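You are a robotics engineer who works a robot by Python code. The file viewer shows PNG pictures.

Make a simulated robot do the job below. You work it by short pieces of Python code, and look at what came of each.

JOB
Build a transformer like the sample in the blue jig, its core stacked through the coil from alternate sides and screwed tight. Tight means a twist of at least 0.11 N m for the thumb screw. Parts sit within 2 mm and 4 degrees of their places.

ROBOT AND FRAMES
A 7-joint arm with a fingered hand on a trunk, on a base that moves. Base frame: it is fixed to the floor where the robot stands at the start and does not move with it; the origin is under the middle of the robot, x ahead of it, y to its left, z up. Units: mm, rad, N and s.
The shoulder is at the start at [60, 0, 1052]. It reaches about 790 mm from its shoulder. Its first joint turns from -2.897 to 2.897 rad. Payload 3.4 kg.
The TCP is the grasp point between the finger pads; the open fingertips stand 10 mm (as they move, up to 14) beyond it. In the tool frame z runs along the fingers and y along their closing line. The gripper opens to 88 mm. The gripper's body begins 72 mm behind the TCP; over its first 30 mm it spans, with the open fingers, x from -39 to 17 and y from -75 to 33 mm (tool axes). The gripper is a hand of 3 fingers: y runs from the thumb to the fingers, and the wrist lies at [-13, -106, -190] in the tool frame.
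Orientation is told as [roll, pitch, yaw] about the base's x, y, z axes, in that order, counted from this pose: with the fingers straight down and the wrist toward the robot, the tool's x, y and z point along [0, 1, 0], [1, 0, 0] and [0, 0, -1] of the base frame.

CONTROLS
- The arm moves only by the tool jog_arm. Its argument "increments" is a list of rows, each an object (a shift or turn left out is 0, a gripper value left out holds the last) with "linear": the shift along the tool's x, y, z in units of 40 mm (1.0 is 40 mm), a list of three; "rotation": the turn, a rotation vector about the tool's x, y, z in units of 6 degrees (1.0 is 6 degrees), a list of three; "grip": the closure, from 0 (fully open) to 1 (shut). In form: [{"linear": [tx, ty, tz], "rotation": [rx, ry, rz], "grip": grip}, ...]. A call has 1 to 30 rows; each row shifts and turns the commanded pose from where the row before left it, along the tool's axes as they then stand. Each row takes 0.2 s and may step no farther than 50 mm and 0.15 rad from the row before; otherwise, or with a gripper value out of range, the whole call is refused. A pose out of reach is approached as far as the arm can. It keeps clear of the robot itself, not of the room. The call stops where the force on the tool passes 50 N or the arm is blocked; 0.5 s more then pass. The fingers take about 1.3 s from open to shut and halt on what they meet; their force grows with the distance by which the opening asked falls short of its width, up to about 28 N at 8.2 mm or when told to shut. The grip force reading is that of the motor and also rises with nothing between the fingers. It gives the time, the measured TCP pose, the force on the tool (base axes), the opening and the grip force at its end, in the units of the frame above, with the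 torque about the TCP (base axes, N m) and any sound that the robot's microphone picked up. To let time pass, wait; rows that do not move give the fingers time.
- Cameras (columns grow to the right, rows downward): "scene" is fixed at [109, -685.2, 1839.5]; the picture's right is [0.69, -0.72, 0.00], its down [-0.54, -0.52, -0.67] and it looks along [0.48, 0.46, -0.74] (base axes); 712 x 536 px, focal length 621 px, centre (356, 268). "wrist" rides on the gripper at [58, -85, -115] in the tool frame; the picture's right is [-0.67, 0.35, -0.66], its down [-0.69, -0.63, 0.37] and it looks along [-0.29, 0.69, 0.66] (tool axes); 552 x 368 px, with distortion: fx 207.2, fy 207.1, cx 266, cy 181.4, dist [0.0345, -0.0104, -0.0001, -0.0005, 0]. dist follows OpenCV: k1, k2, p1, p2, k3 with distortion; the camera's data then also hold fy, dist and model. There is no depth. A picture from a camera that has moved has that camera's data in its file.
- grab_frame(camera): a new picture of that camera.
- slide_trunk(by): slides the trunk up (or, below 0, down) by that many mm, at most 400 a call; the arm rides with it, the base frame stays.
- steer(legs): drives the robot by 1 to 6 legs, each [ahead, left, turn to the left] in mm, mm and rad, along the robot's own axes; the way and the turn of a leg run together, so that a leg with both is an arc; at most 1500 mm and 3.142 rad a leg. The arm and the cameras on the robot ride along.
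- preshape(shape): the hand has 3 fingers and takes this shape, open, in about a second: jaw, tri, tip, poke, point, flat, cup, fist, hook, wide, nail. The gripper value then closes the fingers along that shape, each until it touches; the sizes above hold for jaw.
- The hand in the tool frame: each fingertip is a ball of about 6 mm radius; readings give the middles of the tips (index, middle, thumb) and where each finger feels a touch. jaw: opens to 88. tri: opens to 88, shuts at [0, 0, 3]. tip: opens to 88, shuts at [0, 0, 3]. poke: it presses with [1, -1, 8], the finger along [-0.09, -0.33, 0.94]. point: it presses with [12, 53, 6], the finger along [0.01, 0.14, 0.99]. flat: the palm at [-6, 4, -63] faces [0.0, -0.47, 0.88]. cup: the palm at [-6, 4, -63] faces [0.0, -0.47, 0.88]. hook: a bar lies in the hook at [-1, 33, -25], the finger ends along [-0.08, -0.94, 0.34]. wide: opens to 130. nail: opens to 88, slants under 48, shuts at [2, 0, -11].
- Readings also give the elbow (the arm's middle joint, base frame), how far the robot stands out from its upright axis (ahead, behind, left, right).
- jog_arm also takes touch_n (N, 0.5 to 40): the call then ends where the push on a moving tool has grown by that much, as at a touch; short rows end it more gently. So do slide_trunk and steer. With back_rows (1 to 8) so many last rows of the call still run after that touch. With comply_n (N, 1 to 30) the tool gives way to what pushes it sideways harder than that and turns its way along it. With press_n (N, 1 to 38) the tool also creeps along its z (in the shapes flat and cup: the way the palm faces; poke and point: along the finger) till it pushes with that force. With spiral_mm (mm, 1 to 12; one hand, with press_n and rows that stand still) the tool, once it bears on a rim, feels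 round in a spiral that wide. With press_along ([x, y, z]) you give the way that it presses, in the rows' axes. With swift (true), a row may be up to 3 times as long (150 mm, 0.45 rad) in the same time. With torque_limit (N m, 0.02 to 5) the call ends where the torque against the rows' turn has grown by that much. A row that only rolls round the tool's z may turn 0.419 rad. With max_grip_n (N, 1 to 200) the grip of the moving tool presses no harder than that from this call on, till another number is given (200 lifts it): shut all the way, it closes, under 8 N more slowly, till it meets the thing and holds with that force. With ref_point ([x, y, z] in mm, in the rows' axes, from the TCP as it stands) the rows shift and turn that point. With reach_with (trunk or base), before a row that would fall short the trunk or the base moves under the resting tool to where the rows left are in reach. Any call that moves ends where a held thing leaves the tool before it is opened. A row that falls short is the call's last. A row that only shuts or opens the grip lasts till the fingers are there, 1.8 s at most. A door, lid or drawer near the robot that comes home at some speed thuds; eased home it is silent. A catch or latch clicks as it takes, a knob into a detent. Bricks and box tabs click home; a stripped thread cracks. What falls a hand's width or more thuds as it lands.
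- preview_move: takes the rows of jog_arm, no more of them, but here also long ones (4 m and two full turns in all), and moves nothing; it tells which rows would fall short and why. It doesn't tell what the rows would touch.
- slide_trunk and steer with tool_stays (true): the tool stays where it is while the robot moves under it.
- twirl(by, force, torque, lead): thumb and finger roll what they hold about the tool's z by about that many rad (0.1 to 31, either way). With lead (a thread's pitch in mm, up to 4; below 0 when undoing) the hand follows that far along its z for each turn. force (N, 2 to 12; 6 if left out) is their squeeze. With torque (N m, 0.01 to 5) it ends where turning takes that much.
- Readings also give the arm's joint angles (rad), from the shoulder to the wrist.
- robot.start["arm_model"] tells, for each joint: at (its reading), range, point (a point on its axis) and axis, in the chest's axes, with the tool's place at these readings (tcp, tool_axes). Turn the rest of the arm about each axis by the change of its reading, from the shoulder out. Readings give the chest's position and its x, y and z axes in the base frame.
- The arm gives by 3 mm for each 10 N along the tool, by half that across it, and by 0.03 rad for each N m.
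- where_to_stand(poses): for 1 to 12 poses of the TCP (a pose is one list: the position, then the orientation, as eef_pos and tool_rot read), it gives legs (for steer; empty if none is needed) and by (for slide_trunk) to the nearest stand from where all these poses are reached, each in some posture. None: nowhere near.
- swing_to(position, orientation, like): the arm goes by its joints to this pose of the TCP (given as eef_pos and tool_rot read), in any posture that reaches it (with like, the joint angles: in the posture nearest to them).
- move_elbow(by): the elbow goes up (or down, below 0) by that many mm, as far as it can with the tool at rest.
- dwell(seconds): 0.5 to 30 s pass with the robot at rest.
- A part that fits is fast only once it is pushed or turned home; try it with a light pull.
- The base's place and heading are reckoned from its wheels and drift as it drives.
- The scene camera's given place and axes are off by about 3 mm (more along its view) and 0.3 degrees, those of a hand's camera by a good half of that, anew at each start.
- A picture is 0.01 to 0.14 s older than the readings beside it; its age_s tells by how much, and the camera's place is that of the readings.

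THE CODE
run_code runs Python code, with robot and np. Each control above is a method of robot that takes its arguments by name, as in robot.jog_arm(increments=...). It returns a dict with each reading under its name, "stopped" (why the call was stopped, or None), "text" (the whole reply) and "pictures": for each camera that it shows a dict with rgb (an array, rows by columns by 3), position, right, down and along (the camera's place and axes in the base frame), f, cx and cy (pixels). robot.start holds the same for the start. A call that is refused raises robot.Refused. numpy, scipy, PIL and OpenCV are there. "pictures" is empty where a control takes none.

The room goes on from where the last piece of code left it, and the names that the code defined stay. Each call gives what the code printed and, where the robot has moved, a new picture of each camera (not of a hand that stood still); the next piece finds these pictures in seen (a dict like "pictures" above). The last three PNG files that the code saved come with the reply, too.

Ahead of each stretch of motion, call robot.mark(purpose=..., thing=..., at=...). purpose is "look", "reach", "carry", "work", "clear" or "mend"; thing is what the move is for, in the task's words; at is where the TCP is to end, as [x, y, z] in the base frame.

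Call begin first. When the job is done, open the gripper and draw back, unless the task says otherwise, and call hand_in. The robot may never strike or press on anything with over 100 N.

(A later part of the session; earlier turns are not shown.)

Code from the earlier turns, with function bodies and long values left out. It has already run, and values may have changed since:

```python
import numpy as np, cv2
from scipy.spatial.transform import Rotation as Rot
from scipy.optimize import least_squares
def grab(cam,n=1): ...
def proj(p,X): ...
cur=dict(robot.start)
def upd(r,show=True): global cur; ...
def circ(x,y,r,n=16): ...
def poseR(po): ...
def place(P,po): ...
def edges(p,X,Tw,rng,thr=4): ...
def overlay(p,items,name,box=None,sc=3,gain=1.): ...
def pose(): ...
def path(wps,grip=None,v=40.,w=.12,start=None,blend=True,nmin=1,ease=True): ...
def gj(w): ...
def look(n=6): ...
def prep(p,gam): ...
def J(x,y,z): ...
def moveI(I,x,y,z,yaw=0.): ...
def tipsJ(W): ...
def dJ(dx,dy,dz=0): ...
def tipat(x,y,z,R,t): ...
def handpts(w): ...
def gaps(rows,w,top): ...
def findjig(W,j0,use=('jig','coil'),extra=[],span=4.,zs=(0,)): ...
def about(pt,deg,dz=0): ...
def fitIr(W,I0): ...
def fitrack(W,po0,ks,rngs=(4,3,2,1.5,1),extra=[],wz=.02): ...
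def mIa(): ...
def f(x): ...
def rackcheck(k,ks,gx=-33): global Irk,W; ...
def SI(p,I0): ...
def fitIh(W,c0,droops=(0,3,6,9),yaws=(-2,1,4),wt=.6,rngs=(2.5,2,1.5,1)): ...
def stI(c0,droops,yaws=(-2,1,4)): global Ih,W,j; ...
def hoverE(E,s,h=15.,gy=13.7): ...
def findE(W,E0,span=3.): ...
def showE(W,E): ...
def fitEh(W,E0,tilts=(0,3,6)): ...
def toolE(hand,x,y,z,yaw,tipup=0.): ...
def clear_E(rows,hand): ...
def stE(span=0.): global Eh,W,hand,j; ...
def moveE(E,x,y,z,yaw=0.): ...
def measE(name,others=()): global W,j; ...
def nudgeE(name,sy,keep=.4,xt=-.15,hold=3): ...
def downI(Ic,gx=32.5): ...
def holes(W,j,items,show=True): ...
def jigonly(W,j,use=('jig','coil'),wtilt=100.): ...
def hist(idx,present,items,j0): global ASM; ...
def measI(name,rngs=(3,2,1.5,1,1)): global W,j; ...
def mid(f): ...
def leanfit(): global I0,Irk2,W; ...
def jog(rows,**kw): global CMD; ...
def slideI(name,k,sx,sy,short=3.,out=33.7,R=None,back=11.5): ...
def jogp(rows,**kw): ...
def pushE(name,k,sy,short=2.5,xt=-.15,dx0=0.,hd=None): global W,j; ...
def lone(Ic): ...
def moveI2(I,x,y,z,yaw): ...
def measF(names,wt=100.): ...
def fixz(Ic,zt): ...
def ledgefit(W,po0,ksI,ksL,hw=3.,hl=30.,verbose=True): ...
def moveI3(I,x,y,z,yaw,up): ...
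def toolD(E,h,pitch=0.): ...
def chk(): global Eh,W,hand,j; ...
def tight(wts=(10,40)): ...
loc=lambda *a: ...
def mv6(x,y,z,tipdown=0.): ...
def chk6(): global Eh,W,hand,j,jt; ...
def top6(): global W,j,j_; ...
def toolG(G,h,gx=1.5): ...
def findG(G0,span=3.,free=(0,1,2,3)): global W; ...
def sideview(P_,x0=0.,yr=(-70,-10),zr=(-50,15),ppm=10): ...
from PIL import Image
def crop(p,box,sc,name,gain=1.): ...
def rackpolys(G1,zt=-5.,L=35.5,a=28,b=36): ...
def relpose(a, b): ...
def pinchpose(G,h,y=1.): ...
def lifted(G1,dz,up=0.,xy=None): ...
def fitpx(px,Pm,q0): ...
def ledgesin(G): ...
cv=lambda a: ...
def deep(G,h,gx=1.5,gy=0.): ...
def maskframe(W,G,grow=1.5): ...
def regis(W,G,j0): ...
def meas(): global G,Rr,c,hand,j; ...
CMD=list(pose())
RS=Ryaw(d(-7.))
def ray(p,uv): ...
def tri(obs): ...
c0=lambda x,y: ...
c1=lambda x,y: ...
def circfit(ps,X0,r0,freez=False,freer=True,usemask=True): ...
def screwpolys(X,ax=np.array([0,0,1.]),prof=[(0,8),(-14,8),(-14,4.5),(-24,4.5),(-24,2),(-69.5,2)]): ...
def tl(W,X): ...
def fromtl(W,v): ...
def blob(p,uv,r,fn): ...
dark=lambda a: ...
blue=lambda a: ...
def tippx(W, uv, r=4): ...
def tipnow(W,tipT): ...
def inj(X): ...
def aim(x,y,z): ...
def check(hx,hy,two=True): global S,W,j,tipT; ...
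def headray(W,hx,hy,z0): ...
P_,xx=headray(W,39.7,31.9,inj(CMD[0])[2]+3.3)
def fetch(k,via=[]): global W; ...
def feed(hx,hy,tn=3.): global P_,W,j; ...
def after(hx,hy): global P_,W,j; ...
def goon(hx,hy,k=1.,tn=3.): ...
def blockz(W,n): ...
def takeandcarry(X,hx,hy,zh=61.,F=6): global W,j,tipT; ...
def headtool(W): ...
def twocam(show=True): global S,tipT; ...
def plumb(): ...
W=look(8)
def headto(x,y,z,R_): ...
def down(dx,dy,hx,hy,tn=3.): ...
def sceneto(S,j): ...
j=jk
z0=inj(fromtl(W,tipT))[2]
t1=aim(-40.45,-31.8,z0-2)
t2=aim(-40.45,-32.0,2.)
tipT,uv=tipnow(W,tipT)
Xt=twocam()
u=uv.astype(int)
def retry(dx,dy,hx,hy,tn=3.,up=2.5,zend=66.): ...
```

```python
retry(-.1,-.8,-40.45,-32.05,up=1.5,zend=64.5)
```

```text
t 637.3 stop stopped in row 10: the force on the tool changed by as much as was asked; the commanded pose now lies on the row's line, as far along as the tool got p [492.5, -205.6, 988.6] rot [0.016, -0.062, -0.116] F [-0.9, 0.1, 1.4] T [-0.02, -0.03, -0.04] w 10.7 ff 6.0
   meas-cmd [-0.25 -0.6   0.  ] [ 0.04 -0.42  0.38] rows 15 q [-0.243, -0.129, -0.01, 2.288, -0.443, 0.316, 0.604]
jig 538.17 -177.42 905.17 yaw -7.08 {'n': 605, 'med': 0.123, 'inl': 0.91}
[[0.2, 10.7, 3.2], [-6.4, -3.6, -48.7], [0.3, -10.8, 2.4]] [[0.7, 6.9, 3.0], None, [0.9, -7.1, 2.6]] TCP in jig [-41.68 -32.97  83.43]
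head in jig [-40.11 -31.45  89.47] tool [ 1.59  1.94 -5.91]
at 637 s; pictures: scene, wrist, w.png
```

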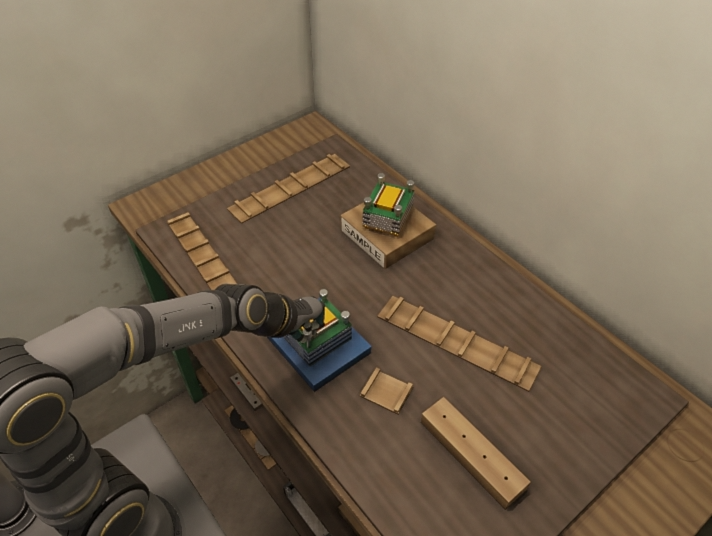

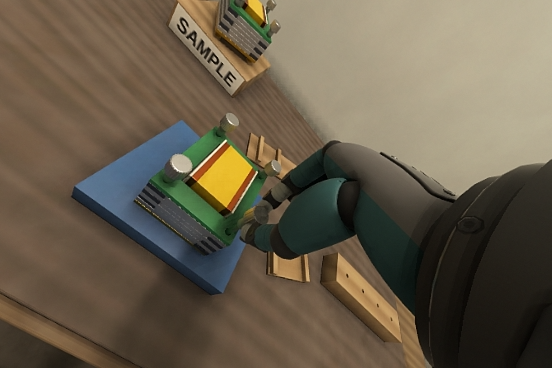

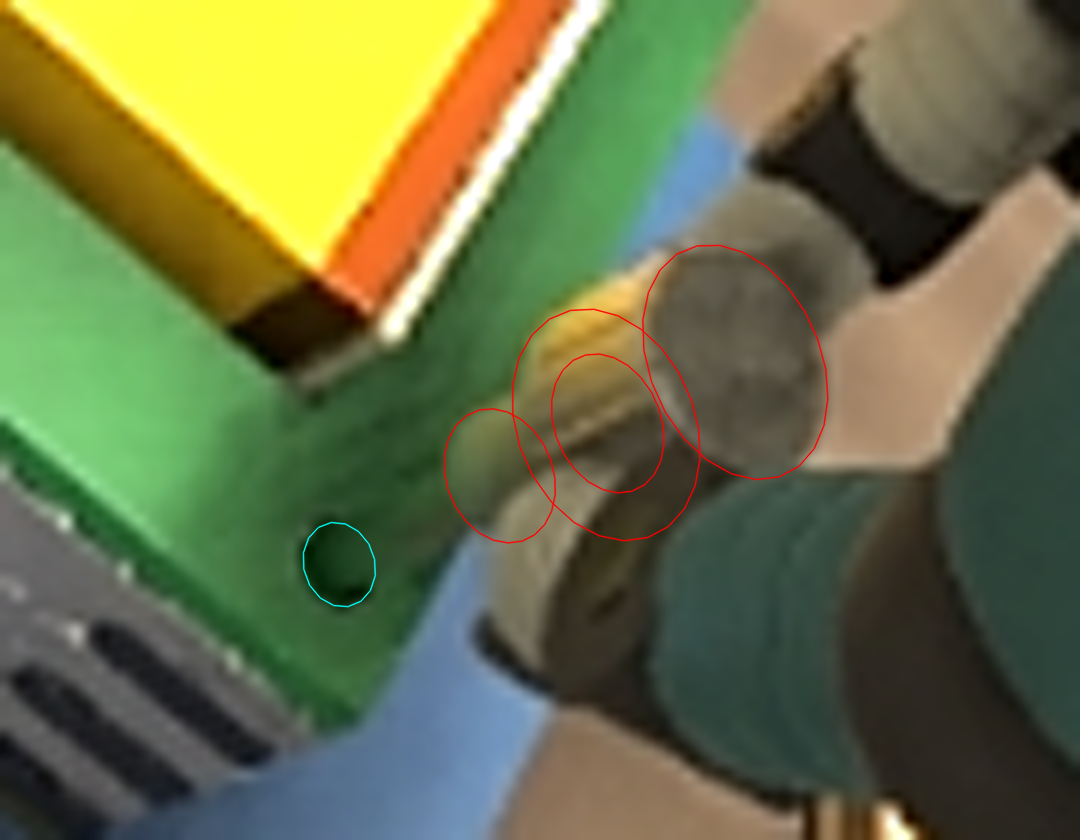

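```python
def swing(dx,dy,hx,hy,tn=3.,up=1.5,zend=64.5):
    hd=J(*P_);rv=poseR(j)@np.array([dy,-dx,0])/71.;Q=Rot.from_rotvec(rv).as_matrix()
    p1=hd+Q@(CMD[0]-hd)+[0,0,up];R_=Q@CMD[1];p2=p1.copy();p2[2]=j[2]+zend
    jogp(path([(p1,R_)],start=tuple(CMD))+[{}]*2+path([(p2,R_)],v=3.5,start=(p1,R_))+[{}],touch_n=tn);after(hx,hy)
swing(.4,.9,-40.45,-32.05)
```

```text
t 639.2 stop stopped in row 7: the force on the tool changed by as much as was asked; the commanded pose now lies on the row's line, as far along as the tool got p [492.1, -205.4, 988.3] rot [0.031, -0.067, -0.12] F [-0.5, -0.3, 1.2] T [-0.02, -0.01, 0.01] w 10.7 ff 6.1
   meas-cmd [-0.65 -0.4  -0.3 ] [ 0.86 -0.81  0.21] rows 12 q [-0.246, -0.133, -0.023, 2.297, -0.415, 0.298, 0.581]
jig 538.55 -177.67 905.40 yaw -7.13 {'n': 589, 'med': 0.113, 'inl': 0.91}
[[0.2, 10.7, 3.2], [-6.4, -3.6, -48.7], [0.3, -10.8, 2.4]] [[1.3, 6.8, 3.3], None, [0.8, -5.7, 2.8]] TCP in jig [-42.06 -32.8   83.2 ]
head in jig [-40.06 -31.34  89.03] tool [ 1.62  2.38 -5.64]
at 639 s; pictures: scene, wrist, w.png
```

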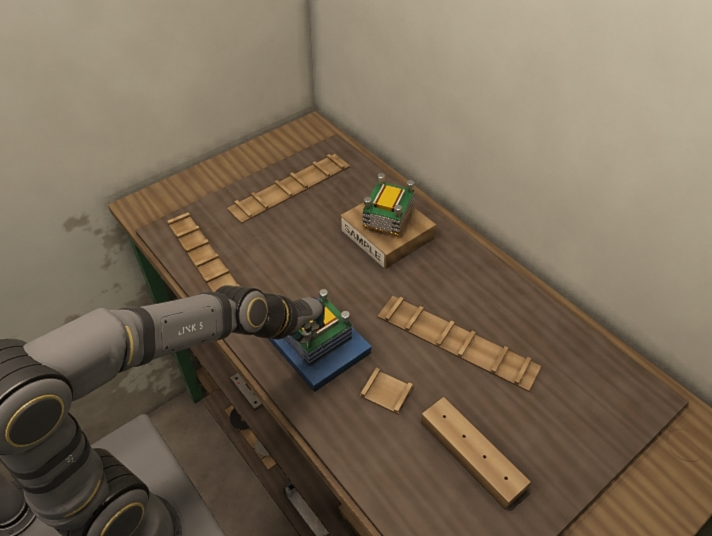

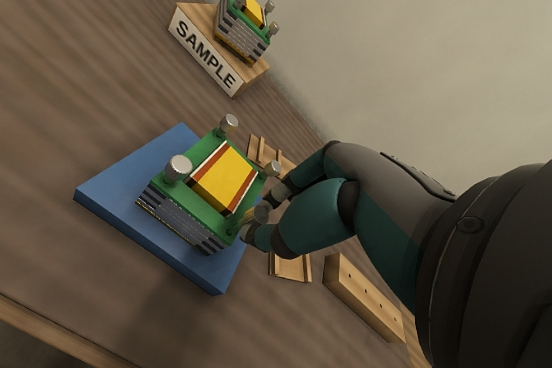

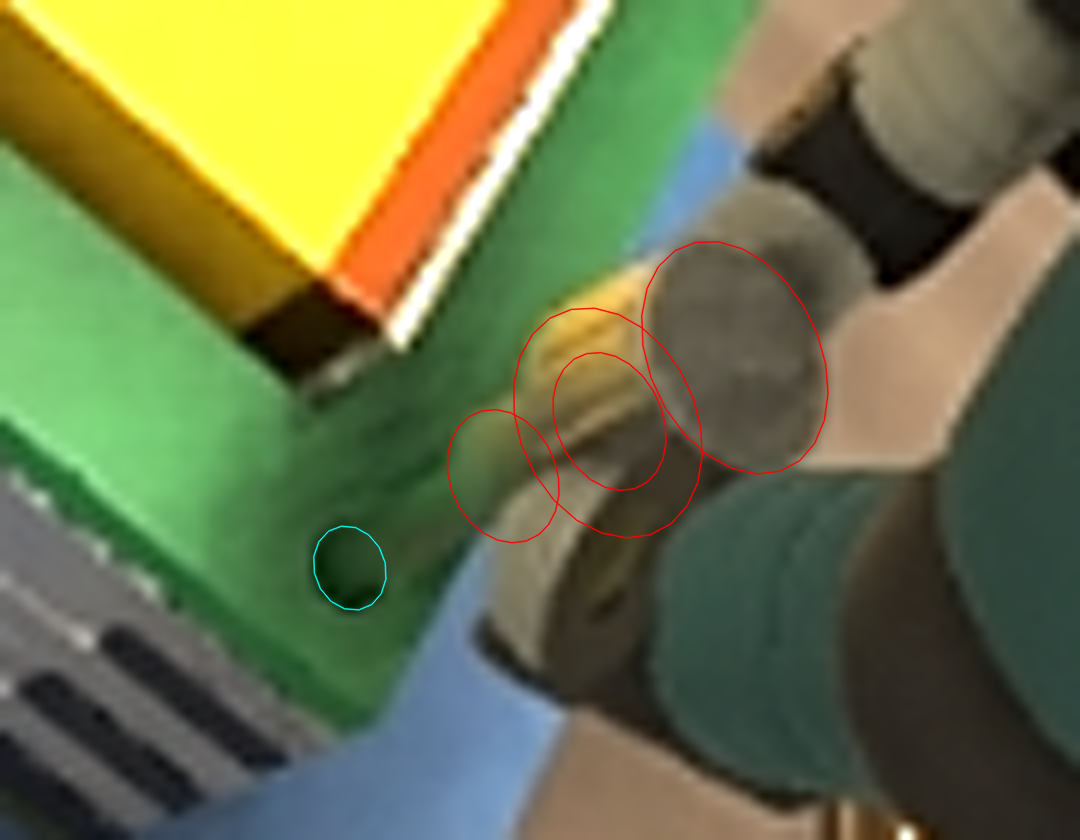

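```python
retry(1.1,-.2,-40.45,-32.05,up=1.6,zend=64.5)
```

```text
t 641.0 stop stopped in row 6: the force on the tool changed by as much as was asked; the commanded pose now lies on the row's line, as far along as the tool got p [492.6, -206.3, 987.1] rot [0.031, -0.065, -0.12] F [-0.5, -0.1, 0.1] T [0.01, 0.03, 0.03] w 10.7 ff 6.0
   meas-cmd [-1.22 -0.97  0.  ] [ 0.87 -0.69  0.2 ] rows 12 q [-0.244, -0.129, -0.021, 2.293, -0.415, 0.297, 0.581]
jig 538.85 -177.97 904.38 yaw -7.11 {'n': 587, 'med': 0.113, 'inl': 0.92}
[[0.2, 10.7, 3.2], [-6.4, -3.6, -48.7], [0.3, -10.8, 2.4]] [[0.9, 7.2, 3.1], None, [0.7, -7.0, 2.6]] TCP in jig [-41.3  -32.72  82.72]
head in jig [-39.77 -30.82  89.47] tool [ 2.09  1.97 -6.58]
at 641 s; pictures: scene, wrist, w.png
```

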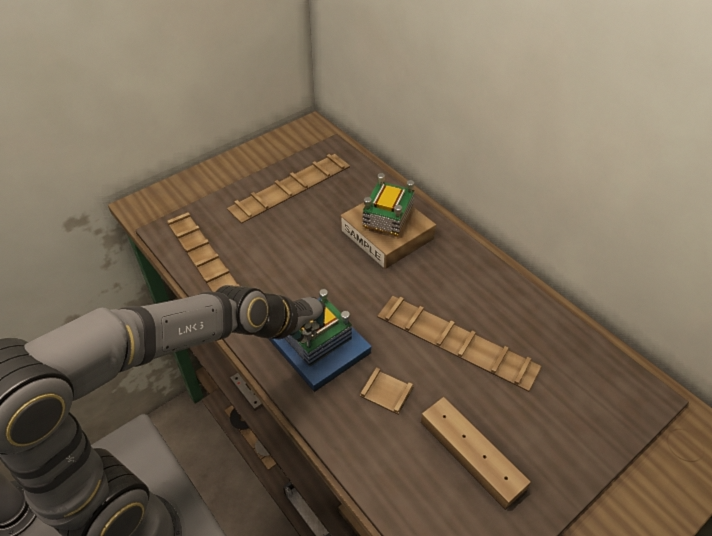

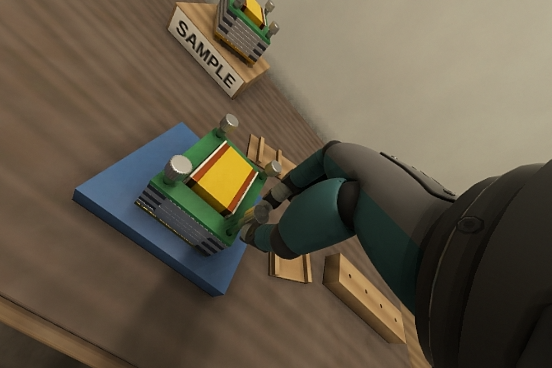

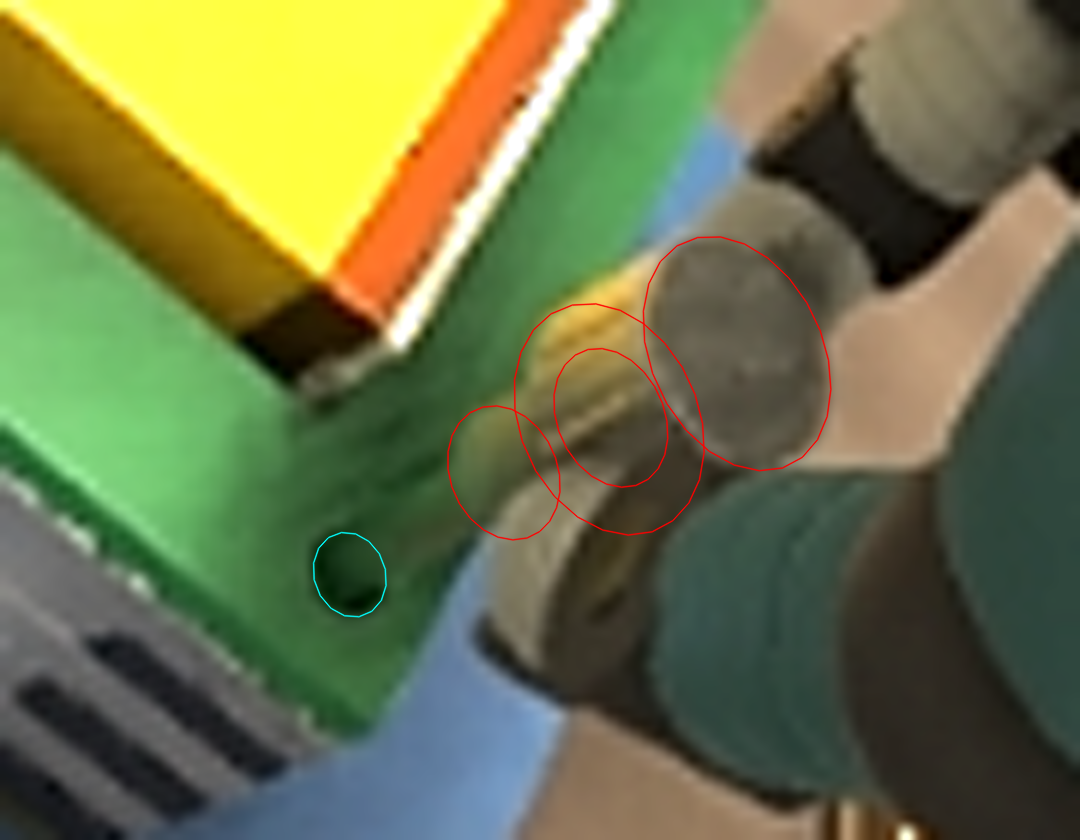

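```python
W=look(16);prep(W,1.)
def rectify(p,org,e1,e2,n1,n2,ppm=10,gain=1.8):
    a,b=np.meshgrid(np.arange(0,n1,1/ppm),np.arange(0,n2,1/ppm));X=place(np.array(org)+a.reshape(-1,1)*np.array(e1)+b.reshape(-1,1)*np.array(e2),j)
    uv=proj(p,X).reshape(*a.shape,2).astype(np.float32)
    return cv2.remap(np.clip(p['rgb']*gain,0,255).astype(np.uint8),uv[...,0],uv[...,1],cv2.INTER_CUBIC)
im=rectify(W,(-48.4,50,52),(0,-1,0),(0,0,-1),100,58,11,2.2)
for z in [0,4.8,10.8,16.8,22.8,28.8,34.8,40.8,45.8]:
    for x0 in(0,1040): cv2.line(im,(x0,int((52-z)*11)),(x0+60,int((52-z)*11)),(255,0,0),1)
for y in(40,24,-24,-40): cv2.line(im,(int((50-y)*11),0),(int((50-y)*11),640),(255,0,0),1)
Image.fromarray(im).save('a.png')
# view of the shank in the vertical plane facing the camera
o=inj(W['position']);v=np.array([-40.45,-32.05])-o[:2];v/=np.linalg.norm(v);e=np.array([-v[1],v[0],0]);print('across dir',e)
im=rectify(W,np.array([-40.45,-32.05,95])-12*e,e,(0,0,-1),24,58,16,2.)
for a in(-2,0,2): cv2.line(im,(int((12+a)*16),500),(int((12+a)*16),930),(255,0,0),1)
S=grab('scene',16);prep(S,1.);S2=sceneto(S,j)
o=inj(S2['position']);v=np.array([-40.45,-32.05])-o[:2];v/=np.linalg.norm(v);e2=np.array([-v[1],v[0],0]);print('scene across dir',e2)
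im2=rectify(S2,np.array([-40.45,-32.05,95])-12*e2,e2,(0,0,-1),24,58,16,1.6)
for a in(-2,0,2): cv2.line(im2,(int((12+a)*16),0),(int((12+a)*16),930),(255,0,0),1)
Image.fromarray(np.hstack([im,im2])).save('w.png')
```

```text
across dir [0.49464139 0.86909717 0.        ]
jig 538.52 -174.36 906.73 yaw -7.00 {'n': 565, 'med': 0.227, 'inl': 0.74}
scene across dir [-0.85233488  0.52299641  0.        ]
at 641 s; pictures: a.png, w.png
```

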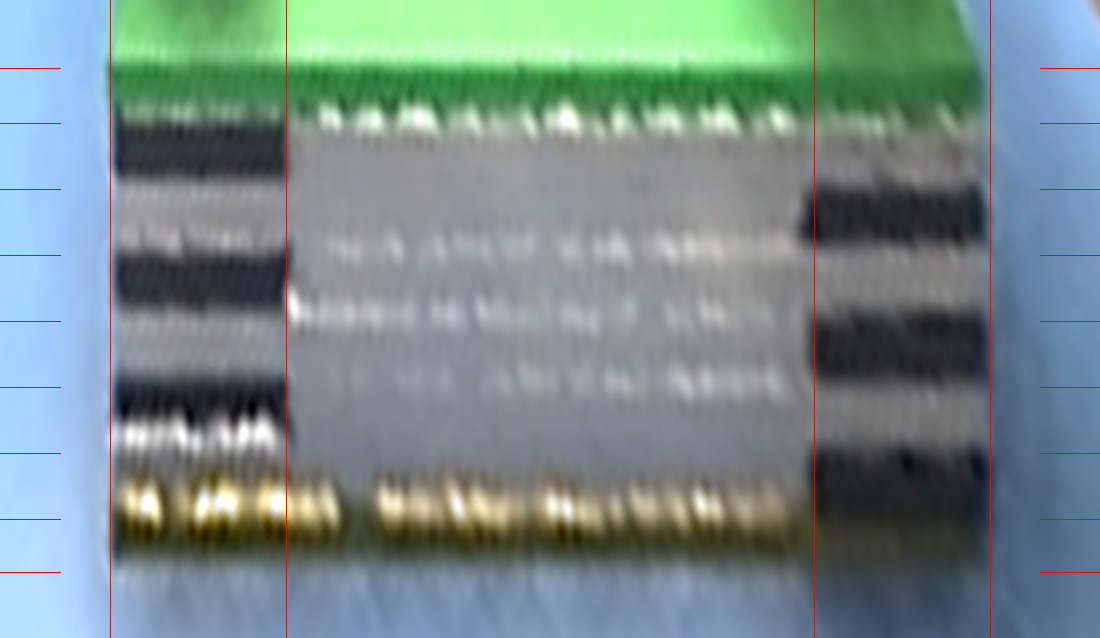

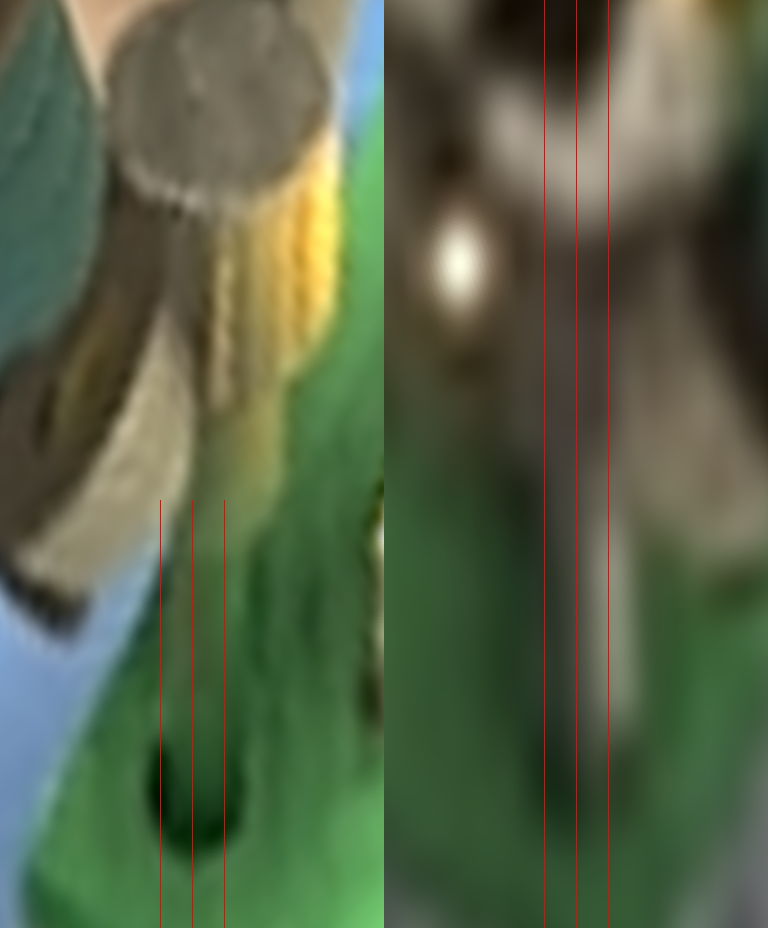

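```python
def swing(dx,dy,sx,sy,hx,hy,tn=2.5,up=1.6,zend=64.):
    hd=J(*P_);rv=poseR(j)@np.array([dy,-dx,0])/71.;Q=Rot.from_rotvec(rv).as_matrix()
    p0=CMD[0]+[0,0,up];p1=hd+Q@(CMD[0]-hd)+[0,0,up]+poseR(j)@[sx,sy,0];R_=Q@CMD[1];p2=p1.copy();p2[2]=j[2]+zend
    jogp(path([(p0,CMD[1])],start=tuple(CMD))+path([(p1,R_)],start=(p0,CMD[1]))+[{}]*2+path([(p2,R_)],v=3,start=(p1,R_))+[{}],touch_n=tn);after(hx,hy)
swing(2.2,.3,-.6,-.9,-40.45,-32.05)
```

```text
t 644.4 stop stopped in row 14: the force on the tool changed by as much as was asked; the commanded pose now lies on the row's line, as far along as the tool got p [492.2, -206.3, 970.3] rot [0.032, -0.093, -0.121] F [0.0, -0.5, 0.7] T [0.0, 0.03, -0.01] w 10.9 ff 6.2
   meas-cmd [-1.12 -0.15  0.  ] [ 0.71 -0.5   0.18] rows 14 q [-0.164, -0.105, 0.056, 2.344, -0.59, 0.204, 0.764]
jig 538.57 -177.90 904.90 yaw -7.11 {'n': 542, 'med': 0.113, 'inl': 0.9}
[[0.2, 10.7, 3.2], [-7.3, -1.7, -48.5], [0.3, -10.8, 2.4]] [[1.1, 7.2, 3.4], None, [0.9, -6.8, 2.8]] TCP in jig [-41.4  -33.64  65.4 ]
head in jig [-40.03 -31.26  70.93] tool [ 2.55  1.89 -5.29]
at 644 s; pictures: scene, wrist, w.png
```

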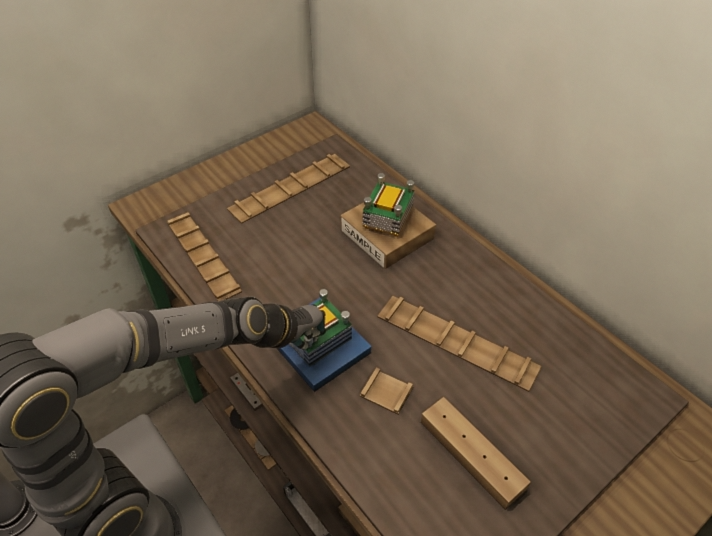

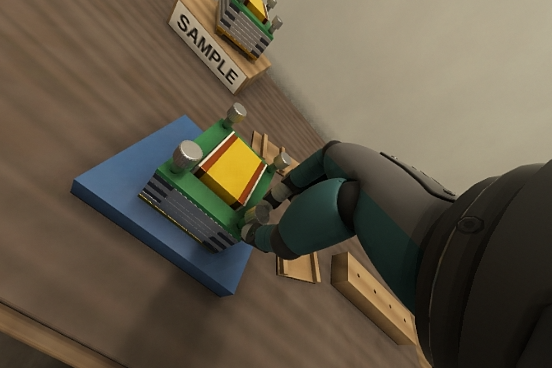

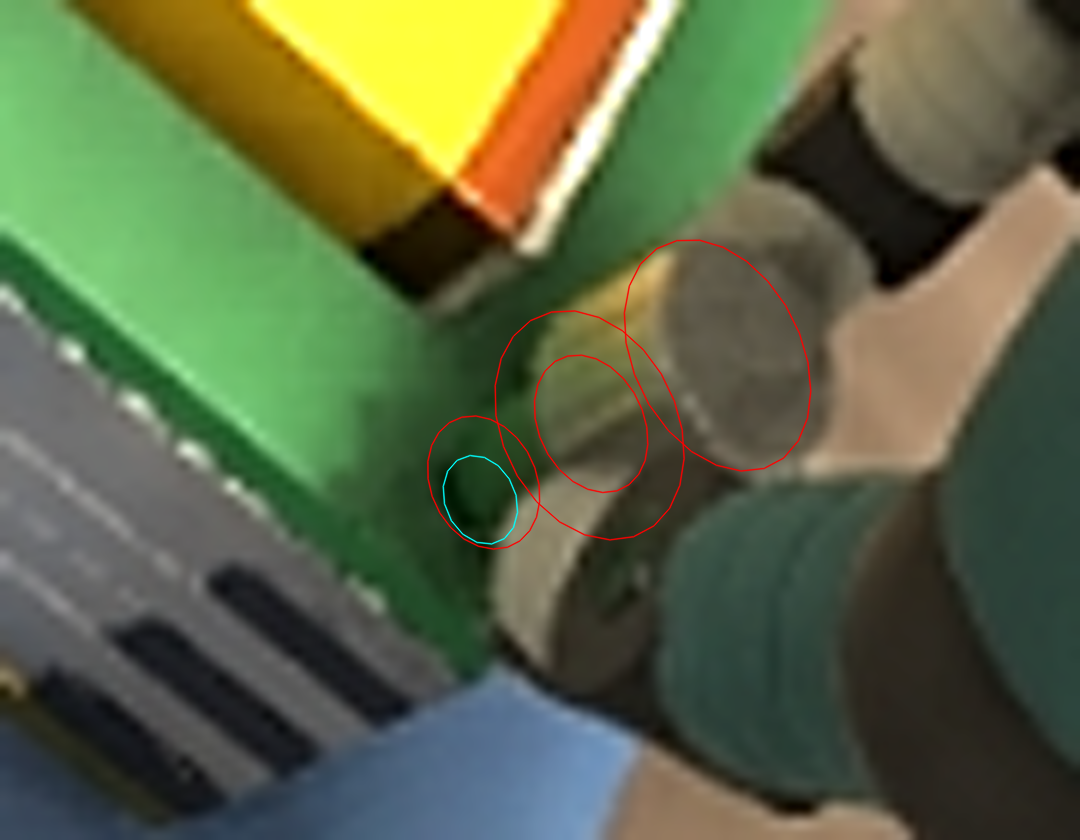

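```python
AX={'--':(-40.4,-32.1),'++':(39.6,31.95),'-+':(-40.35,31.9),'+-':(39.55,-32.1)}
def onhead(n,z,R_=None,h=2.2):
    R_=RS if R_ is None else R_
    return J(*AX[n],z)-R_@[.3,0,-h],R_
t1=onhead('--',72.)
robot.mark(purpose='reach',thing='thumb screw',at=[float(a) for a in t1[0]])
jogp([{'grip':gj(26)}]+path([t1],v=3,w=.04,start=tuple(CMD))+[{}]*2)
def heads(names=('--','++','-+','+-'),z0=72.,save=True):
    global W,j
    W=look(10);prep(W,1.);j=findjig(W,j,use=('jig','green','coil'),span=.8);out=[];res={}
    for n in names:
        z=z0[n] if isinstance(z0,dict) else z0;u=proj(W,J(*AX[n],z))[0]
        if not(10<u[0]<540 and 10<u[1]<358): continue
        an=np.arange(48)*np.pi/24;U=np.c_[np.cos(an),np.sin(an),0*an];T_=np.c_[-U[:,1],U[:,0],0*an];x=np.array([0,0,z,7.2]);best=None
        for zs in(z-3,z-1.5,z,z+1.5):
            x=np.array([0,0,zs,7.2])
            for rng in(2,1.5,1.):
                P=lambda a:place(np.array([AX[n][0]+a[0],AX[n][1]+a[1],a[2]])+a[3]*U,j)
                e,nn,ok,w=edges({k:v for k,v in W.items() if k!='mask'},P(x),T_@poseR(j).T,rng,4)
                r=least_squares(lambda a:np.r_[((proj(W,P(a))-e)*nn).sum(1)[ok],1.5*a[:2],2*(a[3]-7.2)],x,loss='soft_l1',f_scale=.25);x=r.x
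            sc=np.sum(np.minimum(w[ok],40)*(abs(r.fun[:-3])<.45))
            if best is None or sc>best[0]: best=(sc,x)
        x=best[1];X=J(AX[n][0]+x[0],AX[n][1]+x[1],x[2]);res[n]=X;print(n,'off',x[:2].round(2),'z %.2f r %.2f score %d'%(x[2],x[3],best[0]),'tool',tl(W,X).round(2));out.append(screwpolys(X,prof=[(0,7.2),(-24,4.5)]))
    if save: overlay(W,out,'w.png',gain=1.6)
    return res
Hd=heads();print(cur['text'])
```

```text
t 646.7 stop None p [495.2, -206.3, 974.6] rot [0.014, -0.007, -0.118] F [-0.3, -0.7, -0.6] T [-0.01, 0.02, -0.02] w 27.3 ff 0.1
   meas-cmd [ 0.73 -1.25 -0.1 ] [ 0.75 -0.49  0.24] rows 7 q [-0.232, -0.07, -0.009, 2.255, -0.37, 0.335, 0.532]
jig 538.07 -177.57 905.01 yaw -6.99 {'n': 562, 'med': 0.096, 'inl': 0.9}
-- off [0.13 0.8 ] z 73.22 r 7.21 score 1084 tool [ 1.33 -0.31 -3.52]
++ off [-0.   -0.08] z 72.74 r 7.35 score 1840 tool [64.09 79.85 -1.57]
-+ off [-0.02  0.29] z 73.12 r 7.24 score 1640 tool [64.81 -0.11 -2.48]
+- off [-0.05 -0.16] z 72.67 r 7.28 score 1454 tool [-3.000e-02  7.946e+01 -2.450e+00]
time_s: 646.7
eef_pos: [495.2, -206.3, 974.6]
tool_rot: [0.014, -0.007, -0.118]
ft_force: [-0.3, -0.7, -0.6]
mean force: [0.17, -0.13, -0.48]
wrist_torque: [-0.01, 0.02, -0.02]
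gripper_width: 27.3
finger_force: 0.1
shape: tip
fingertips: [[-0.3, 18.7, 3.5], [-8.5, -2.3, -40.5], [0.0, -20.4, 2.3]]
joint angles: [-0.232, -0.07, -0.009, 2.255, -0.37, 0.335, 0.532]
elbow: [118.5, -234.1, 1311.0]
joints allow a turn about the tool's z of: [0.0, 0.0]
trunk travel left (down, up): [-524.0, 66.0]
robot x, y, heading: [40.2, -228.8, -0.119]
stands out: [489.0, 260.0, 273.0, 278.0]
chest position: [39.1, -227.8, 1052.2]
chest axes: [[0.9921, -0.1256, 0.0002], [0.1256, 0.9921, -0.0003], [-0.0002, 0.0003, 1.0]]
at 647 s; pictures: scene, wrist, w.png
```

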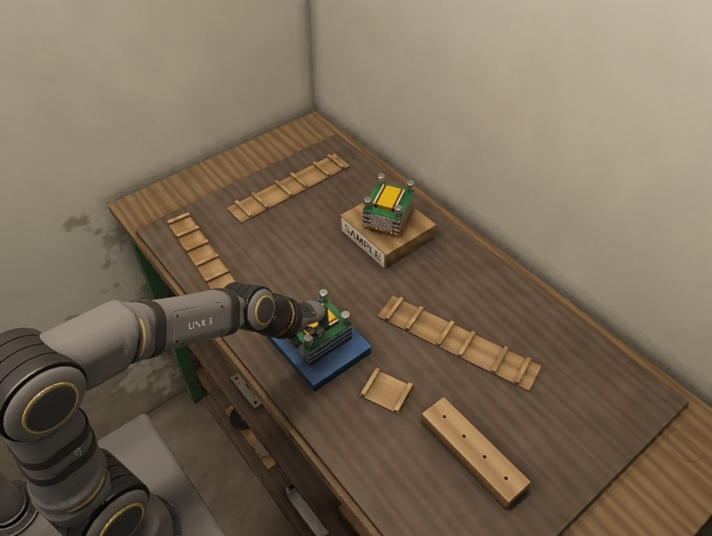

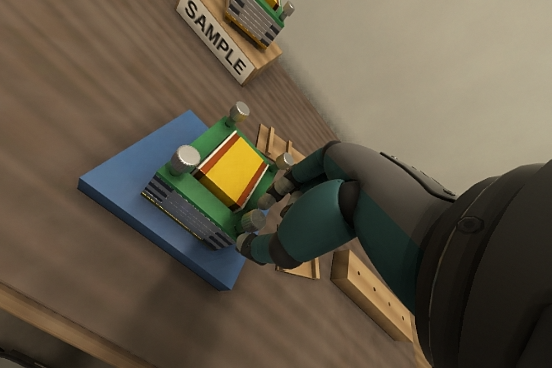

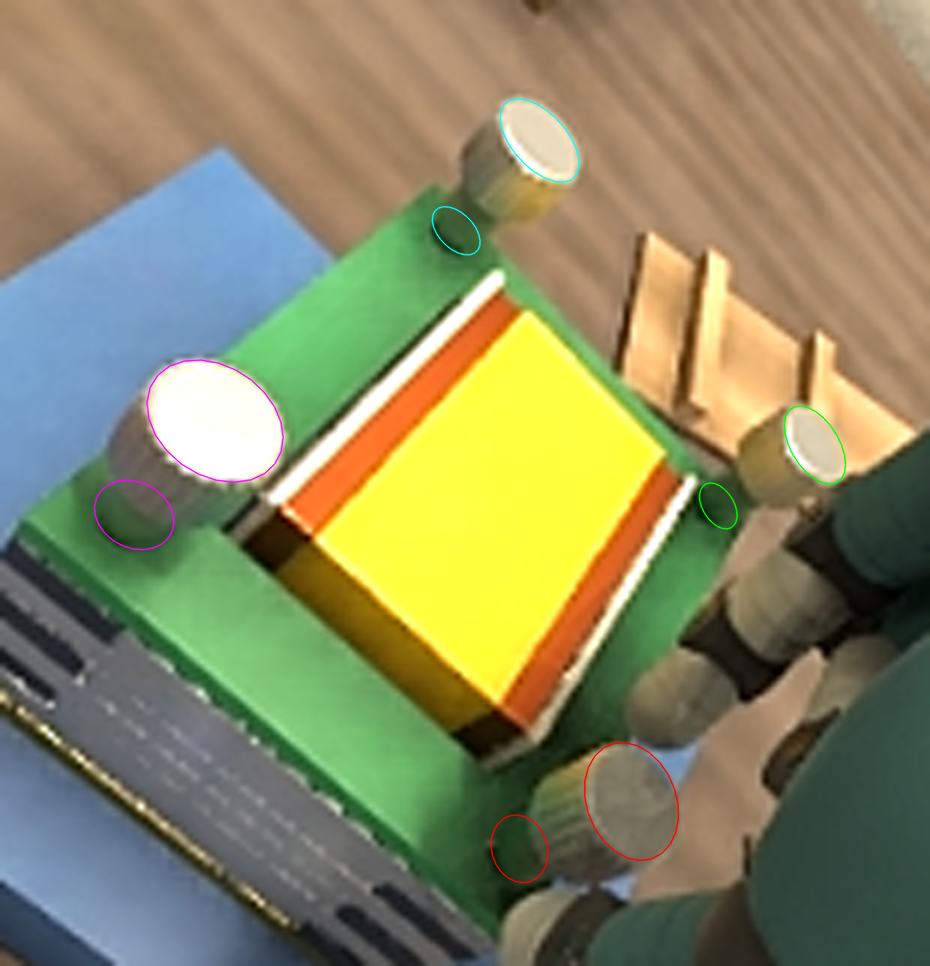

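```python
for a in(.4,-.4): print(robot.preview_move(increments=[{'rotation':[0,0,a/2/np.radians(6)]}]*2)['text'])
robot.mark(purpose='work',thing='thumb screw',at=[float(a) for a in CMD[0]])
p0=pose()[0];r=upd(robot.twirl(by=6.3,force=6,torque=0.15,lead=0.7));print(r['text'])
CMD[0]=CMD[0]+[0,0,-.7]
Hd=heads()
```

```text
every row is in reach
fingertips at the last pose, as now bent (base frame): [[512.0, -215.0, 971.0], [488.0, -212.0, 1014.0], [479.0, -196.0, 972.0]]
every row is in reach
fingertips at the last pose, as now bent (base frame): [[513.0, -200.0, 971.0], [494.0, -215.0, 1014.0], [477.0, -211.0, 972.0]]
t 669.8 stop None p [495.4, -205.9, 974.3] rot [0.014, -0.007, -0.118] F [0.2, -0.1, -0.6] T [0.02, 0.01, 0.01] w 15.6 ff 0.0
time_s: 669.8
eef_pos: [495.4, -205.9, 974.3]
tool_rot: [0.014, -0.007, -0.118]
ft_force: [0.2, -0.1, -0.6]
mean force: [-0.01, -0.88, 0.01]
wrist_torque: [0.02, 0.01, 0.01]
gripper_width: 15.6
finger_force: 0.0
shape: tip
fingertips: [[5.3, 13.0, 4.3], [-7.7, -1.8, -42.0], [-6.1, -15.5, 3.9]]
joint angles: [-0.232, -0.068, -0.007, 2.253, -0.374, 0.335, 0.538]
elbow: [118.5, -234.1, 1311.0]
trunk travel left (down, up): [-524.0, 66.0]
robot x, y, heading: [40.2, -228.8, -0.119]
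stands out: [485.0, 260.0, 273.0, 278.0]
chest position: [39.1, -227.8, 1052.2]
chest axes: [[0.9921, -0.1256, 0.0002], [0.1256, 0.9921, -0.0003], [-0.0002, 0.0003, 1.0]]
fingers rolled: 6.336
strokes: 10
jig 537.76 -177.92 904.69 yaw -7.03 {'n': 558, 'med': 0.113, 'inl': 0.91}
-- off [0.12 0.51] z 71.53 r 7.23 score 1046 tool [ 0.67 -0.61 -2.23]
++ off [ 0.  -0.2] z 72.80 r 7.29 score 1760 tool [63.59 79.61 -2.04]
-+ off [-0.01  0.16] z 73.16 r 7.21 score 1640 tool [64.34 -0.34 -2.92]
+- off [0.01 0.03] z 72.51 r 7.17 score 1093 tool [-0.24 79.23 -2.69]
at 670 s; pictures: scene, wrist, w.png
```

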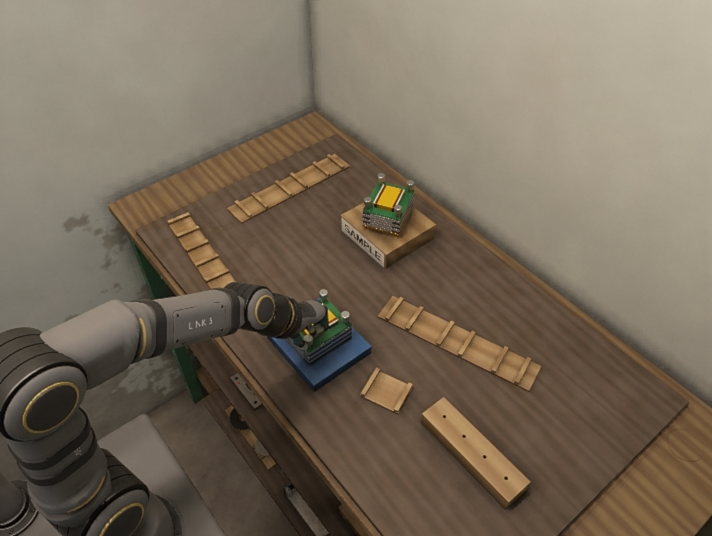

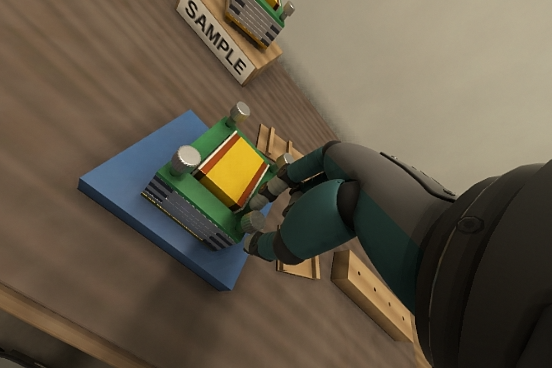

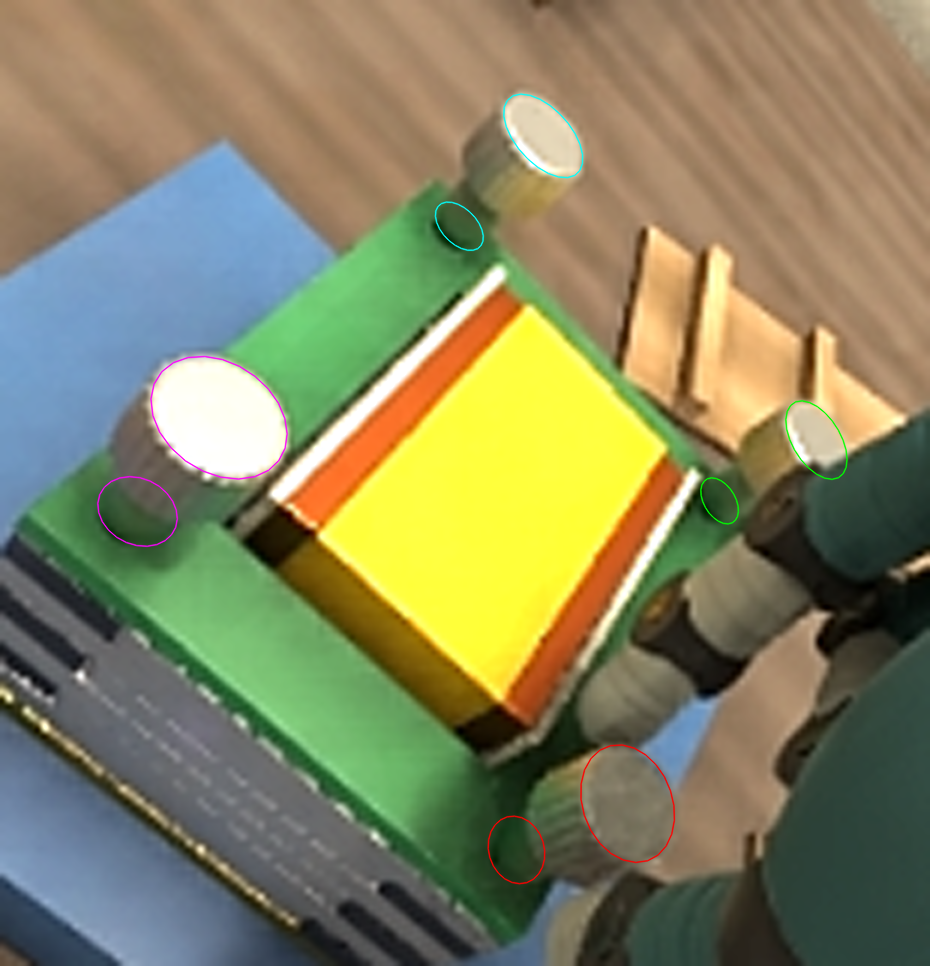

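```python
z0=pose()[0][2];r=upd(robot.twirl(by=15,force=7,torque=0.15,lead=1.3));print(r['text'])
CMD[0]=CMD[0]+[0,0,pose()[0][2]-z0]
Hd=heads(z0={'--':70.,'++':72.8,'-+':73.,'+-':72.6})
```

```text
t 716.5 stop the wrist has no room to roll p [495.4, -205.6, 972.3] rot [0.014, -0.007, -0.118] F [0.5, -1.1, 0.0] T [0.02, -0.03, -0.02] w 9.5 ff 8.4
time_s: 716.5
eef_pos: [495.4, -205.6, 972.3]
tool_rot: [0.014, -0.007, -0.118]
ft_force: [0.5, -1.1, 0.0]
mean force: [0.67, -0.47, -0.03]
wrist_torque: [0.02, -0.03, -0.02]
gripper_width: 9.5
finger_force: 8.4
shape: tip
fingertips: [[1.3, 8.8, 4.0], [-6.6, -2.1, -48.7], [0.1, -13.4, 2.9]]
touch: [[1.5, 6.1, 4.4], -, [-0.5, -9.1, 2.2]]
joint angles: [-0.229, -0.063, -0.005, 2.26, -0.386, 0.323, 0.55]
elbow: [114.0, -233.4, 1314.4]
trunk travel left (down, up): [-524.0, 66.0]
robot x, y, heading: [40.2, -228.8, -0.119]
stands out: [485.0, 260.0, 273.0, 278.0]
chest position: [39.2, -227.8, 1052.2]
chest axes: [[0.9921, -0.1256, 0.0001], [0.1256, 0.9921, -0.0003], [-0.0001, 0.0003, 1.0]]
fingers rolled: 13.317
strokes: 19
stopped: the wrist has no room to roll
jig 537.82 -177.54 905.82 yaw -7.11 {'n': 556, 'med': 0.111, 'inl': 0.92}
-- off [0.14 0.27] z 69.81 r 6.71 score 775 tool [ 0.88 -0.61 -3.62]
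++ off [-0.01 -0.03] z 72.71 r 7.35 score 1799 tool [64.22 79.61 -5.06]
-+ off [ 0.   -0.03] z 73.09 r 7.21 score 1760 tool [64.62 -0.33 -5.96]
+- off [-0.04 -0.13] z 72.47 r 7.40 score 1411 tool [ 0.08 79.17 -5.76]
at 717 s; pictures: scene, wrist, w.png
```

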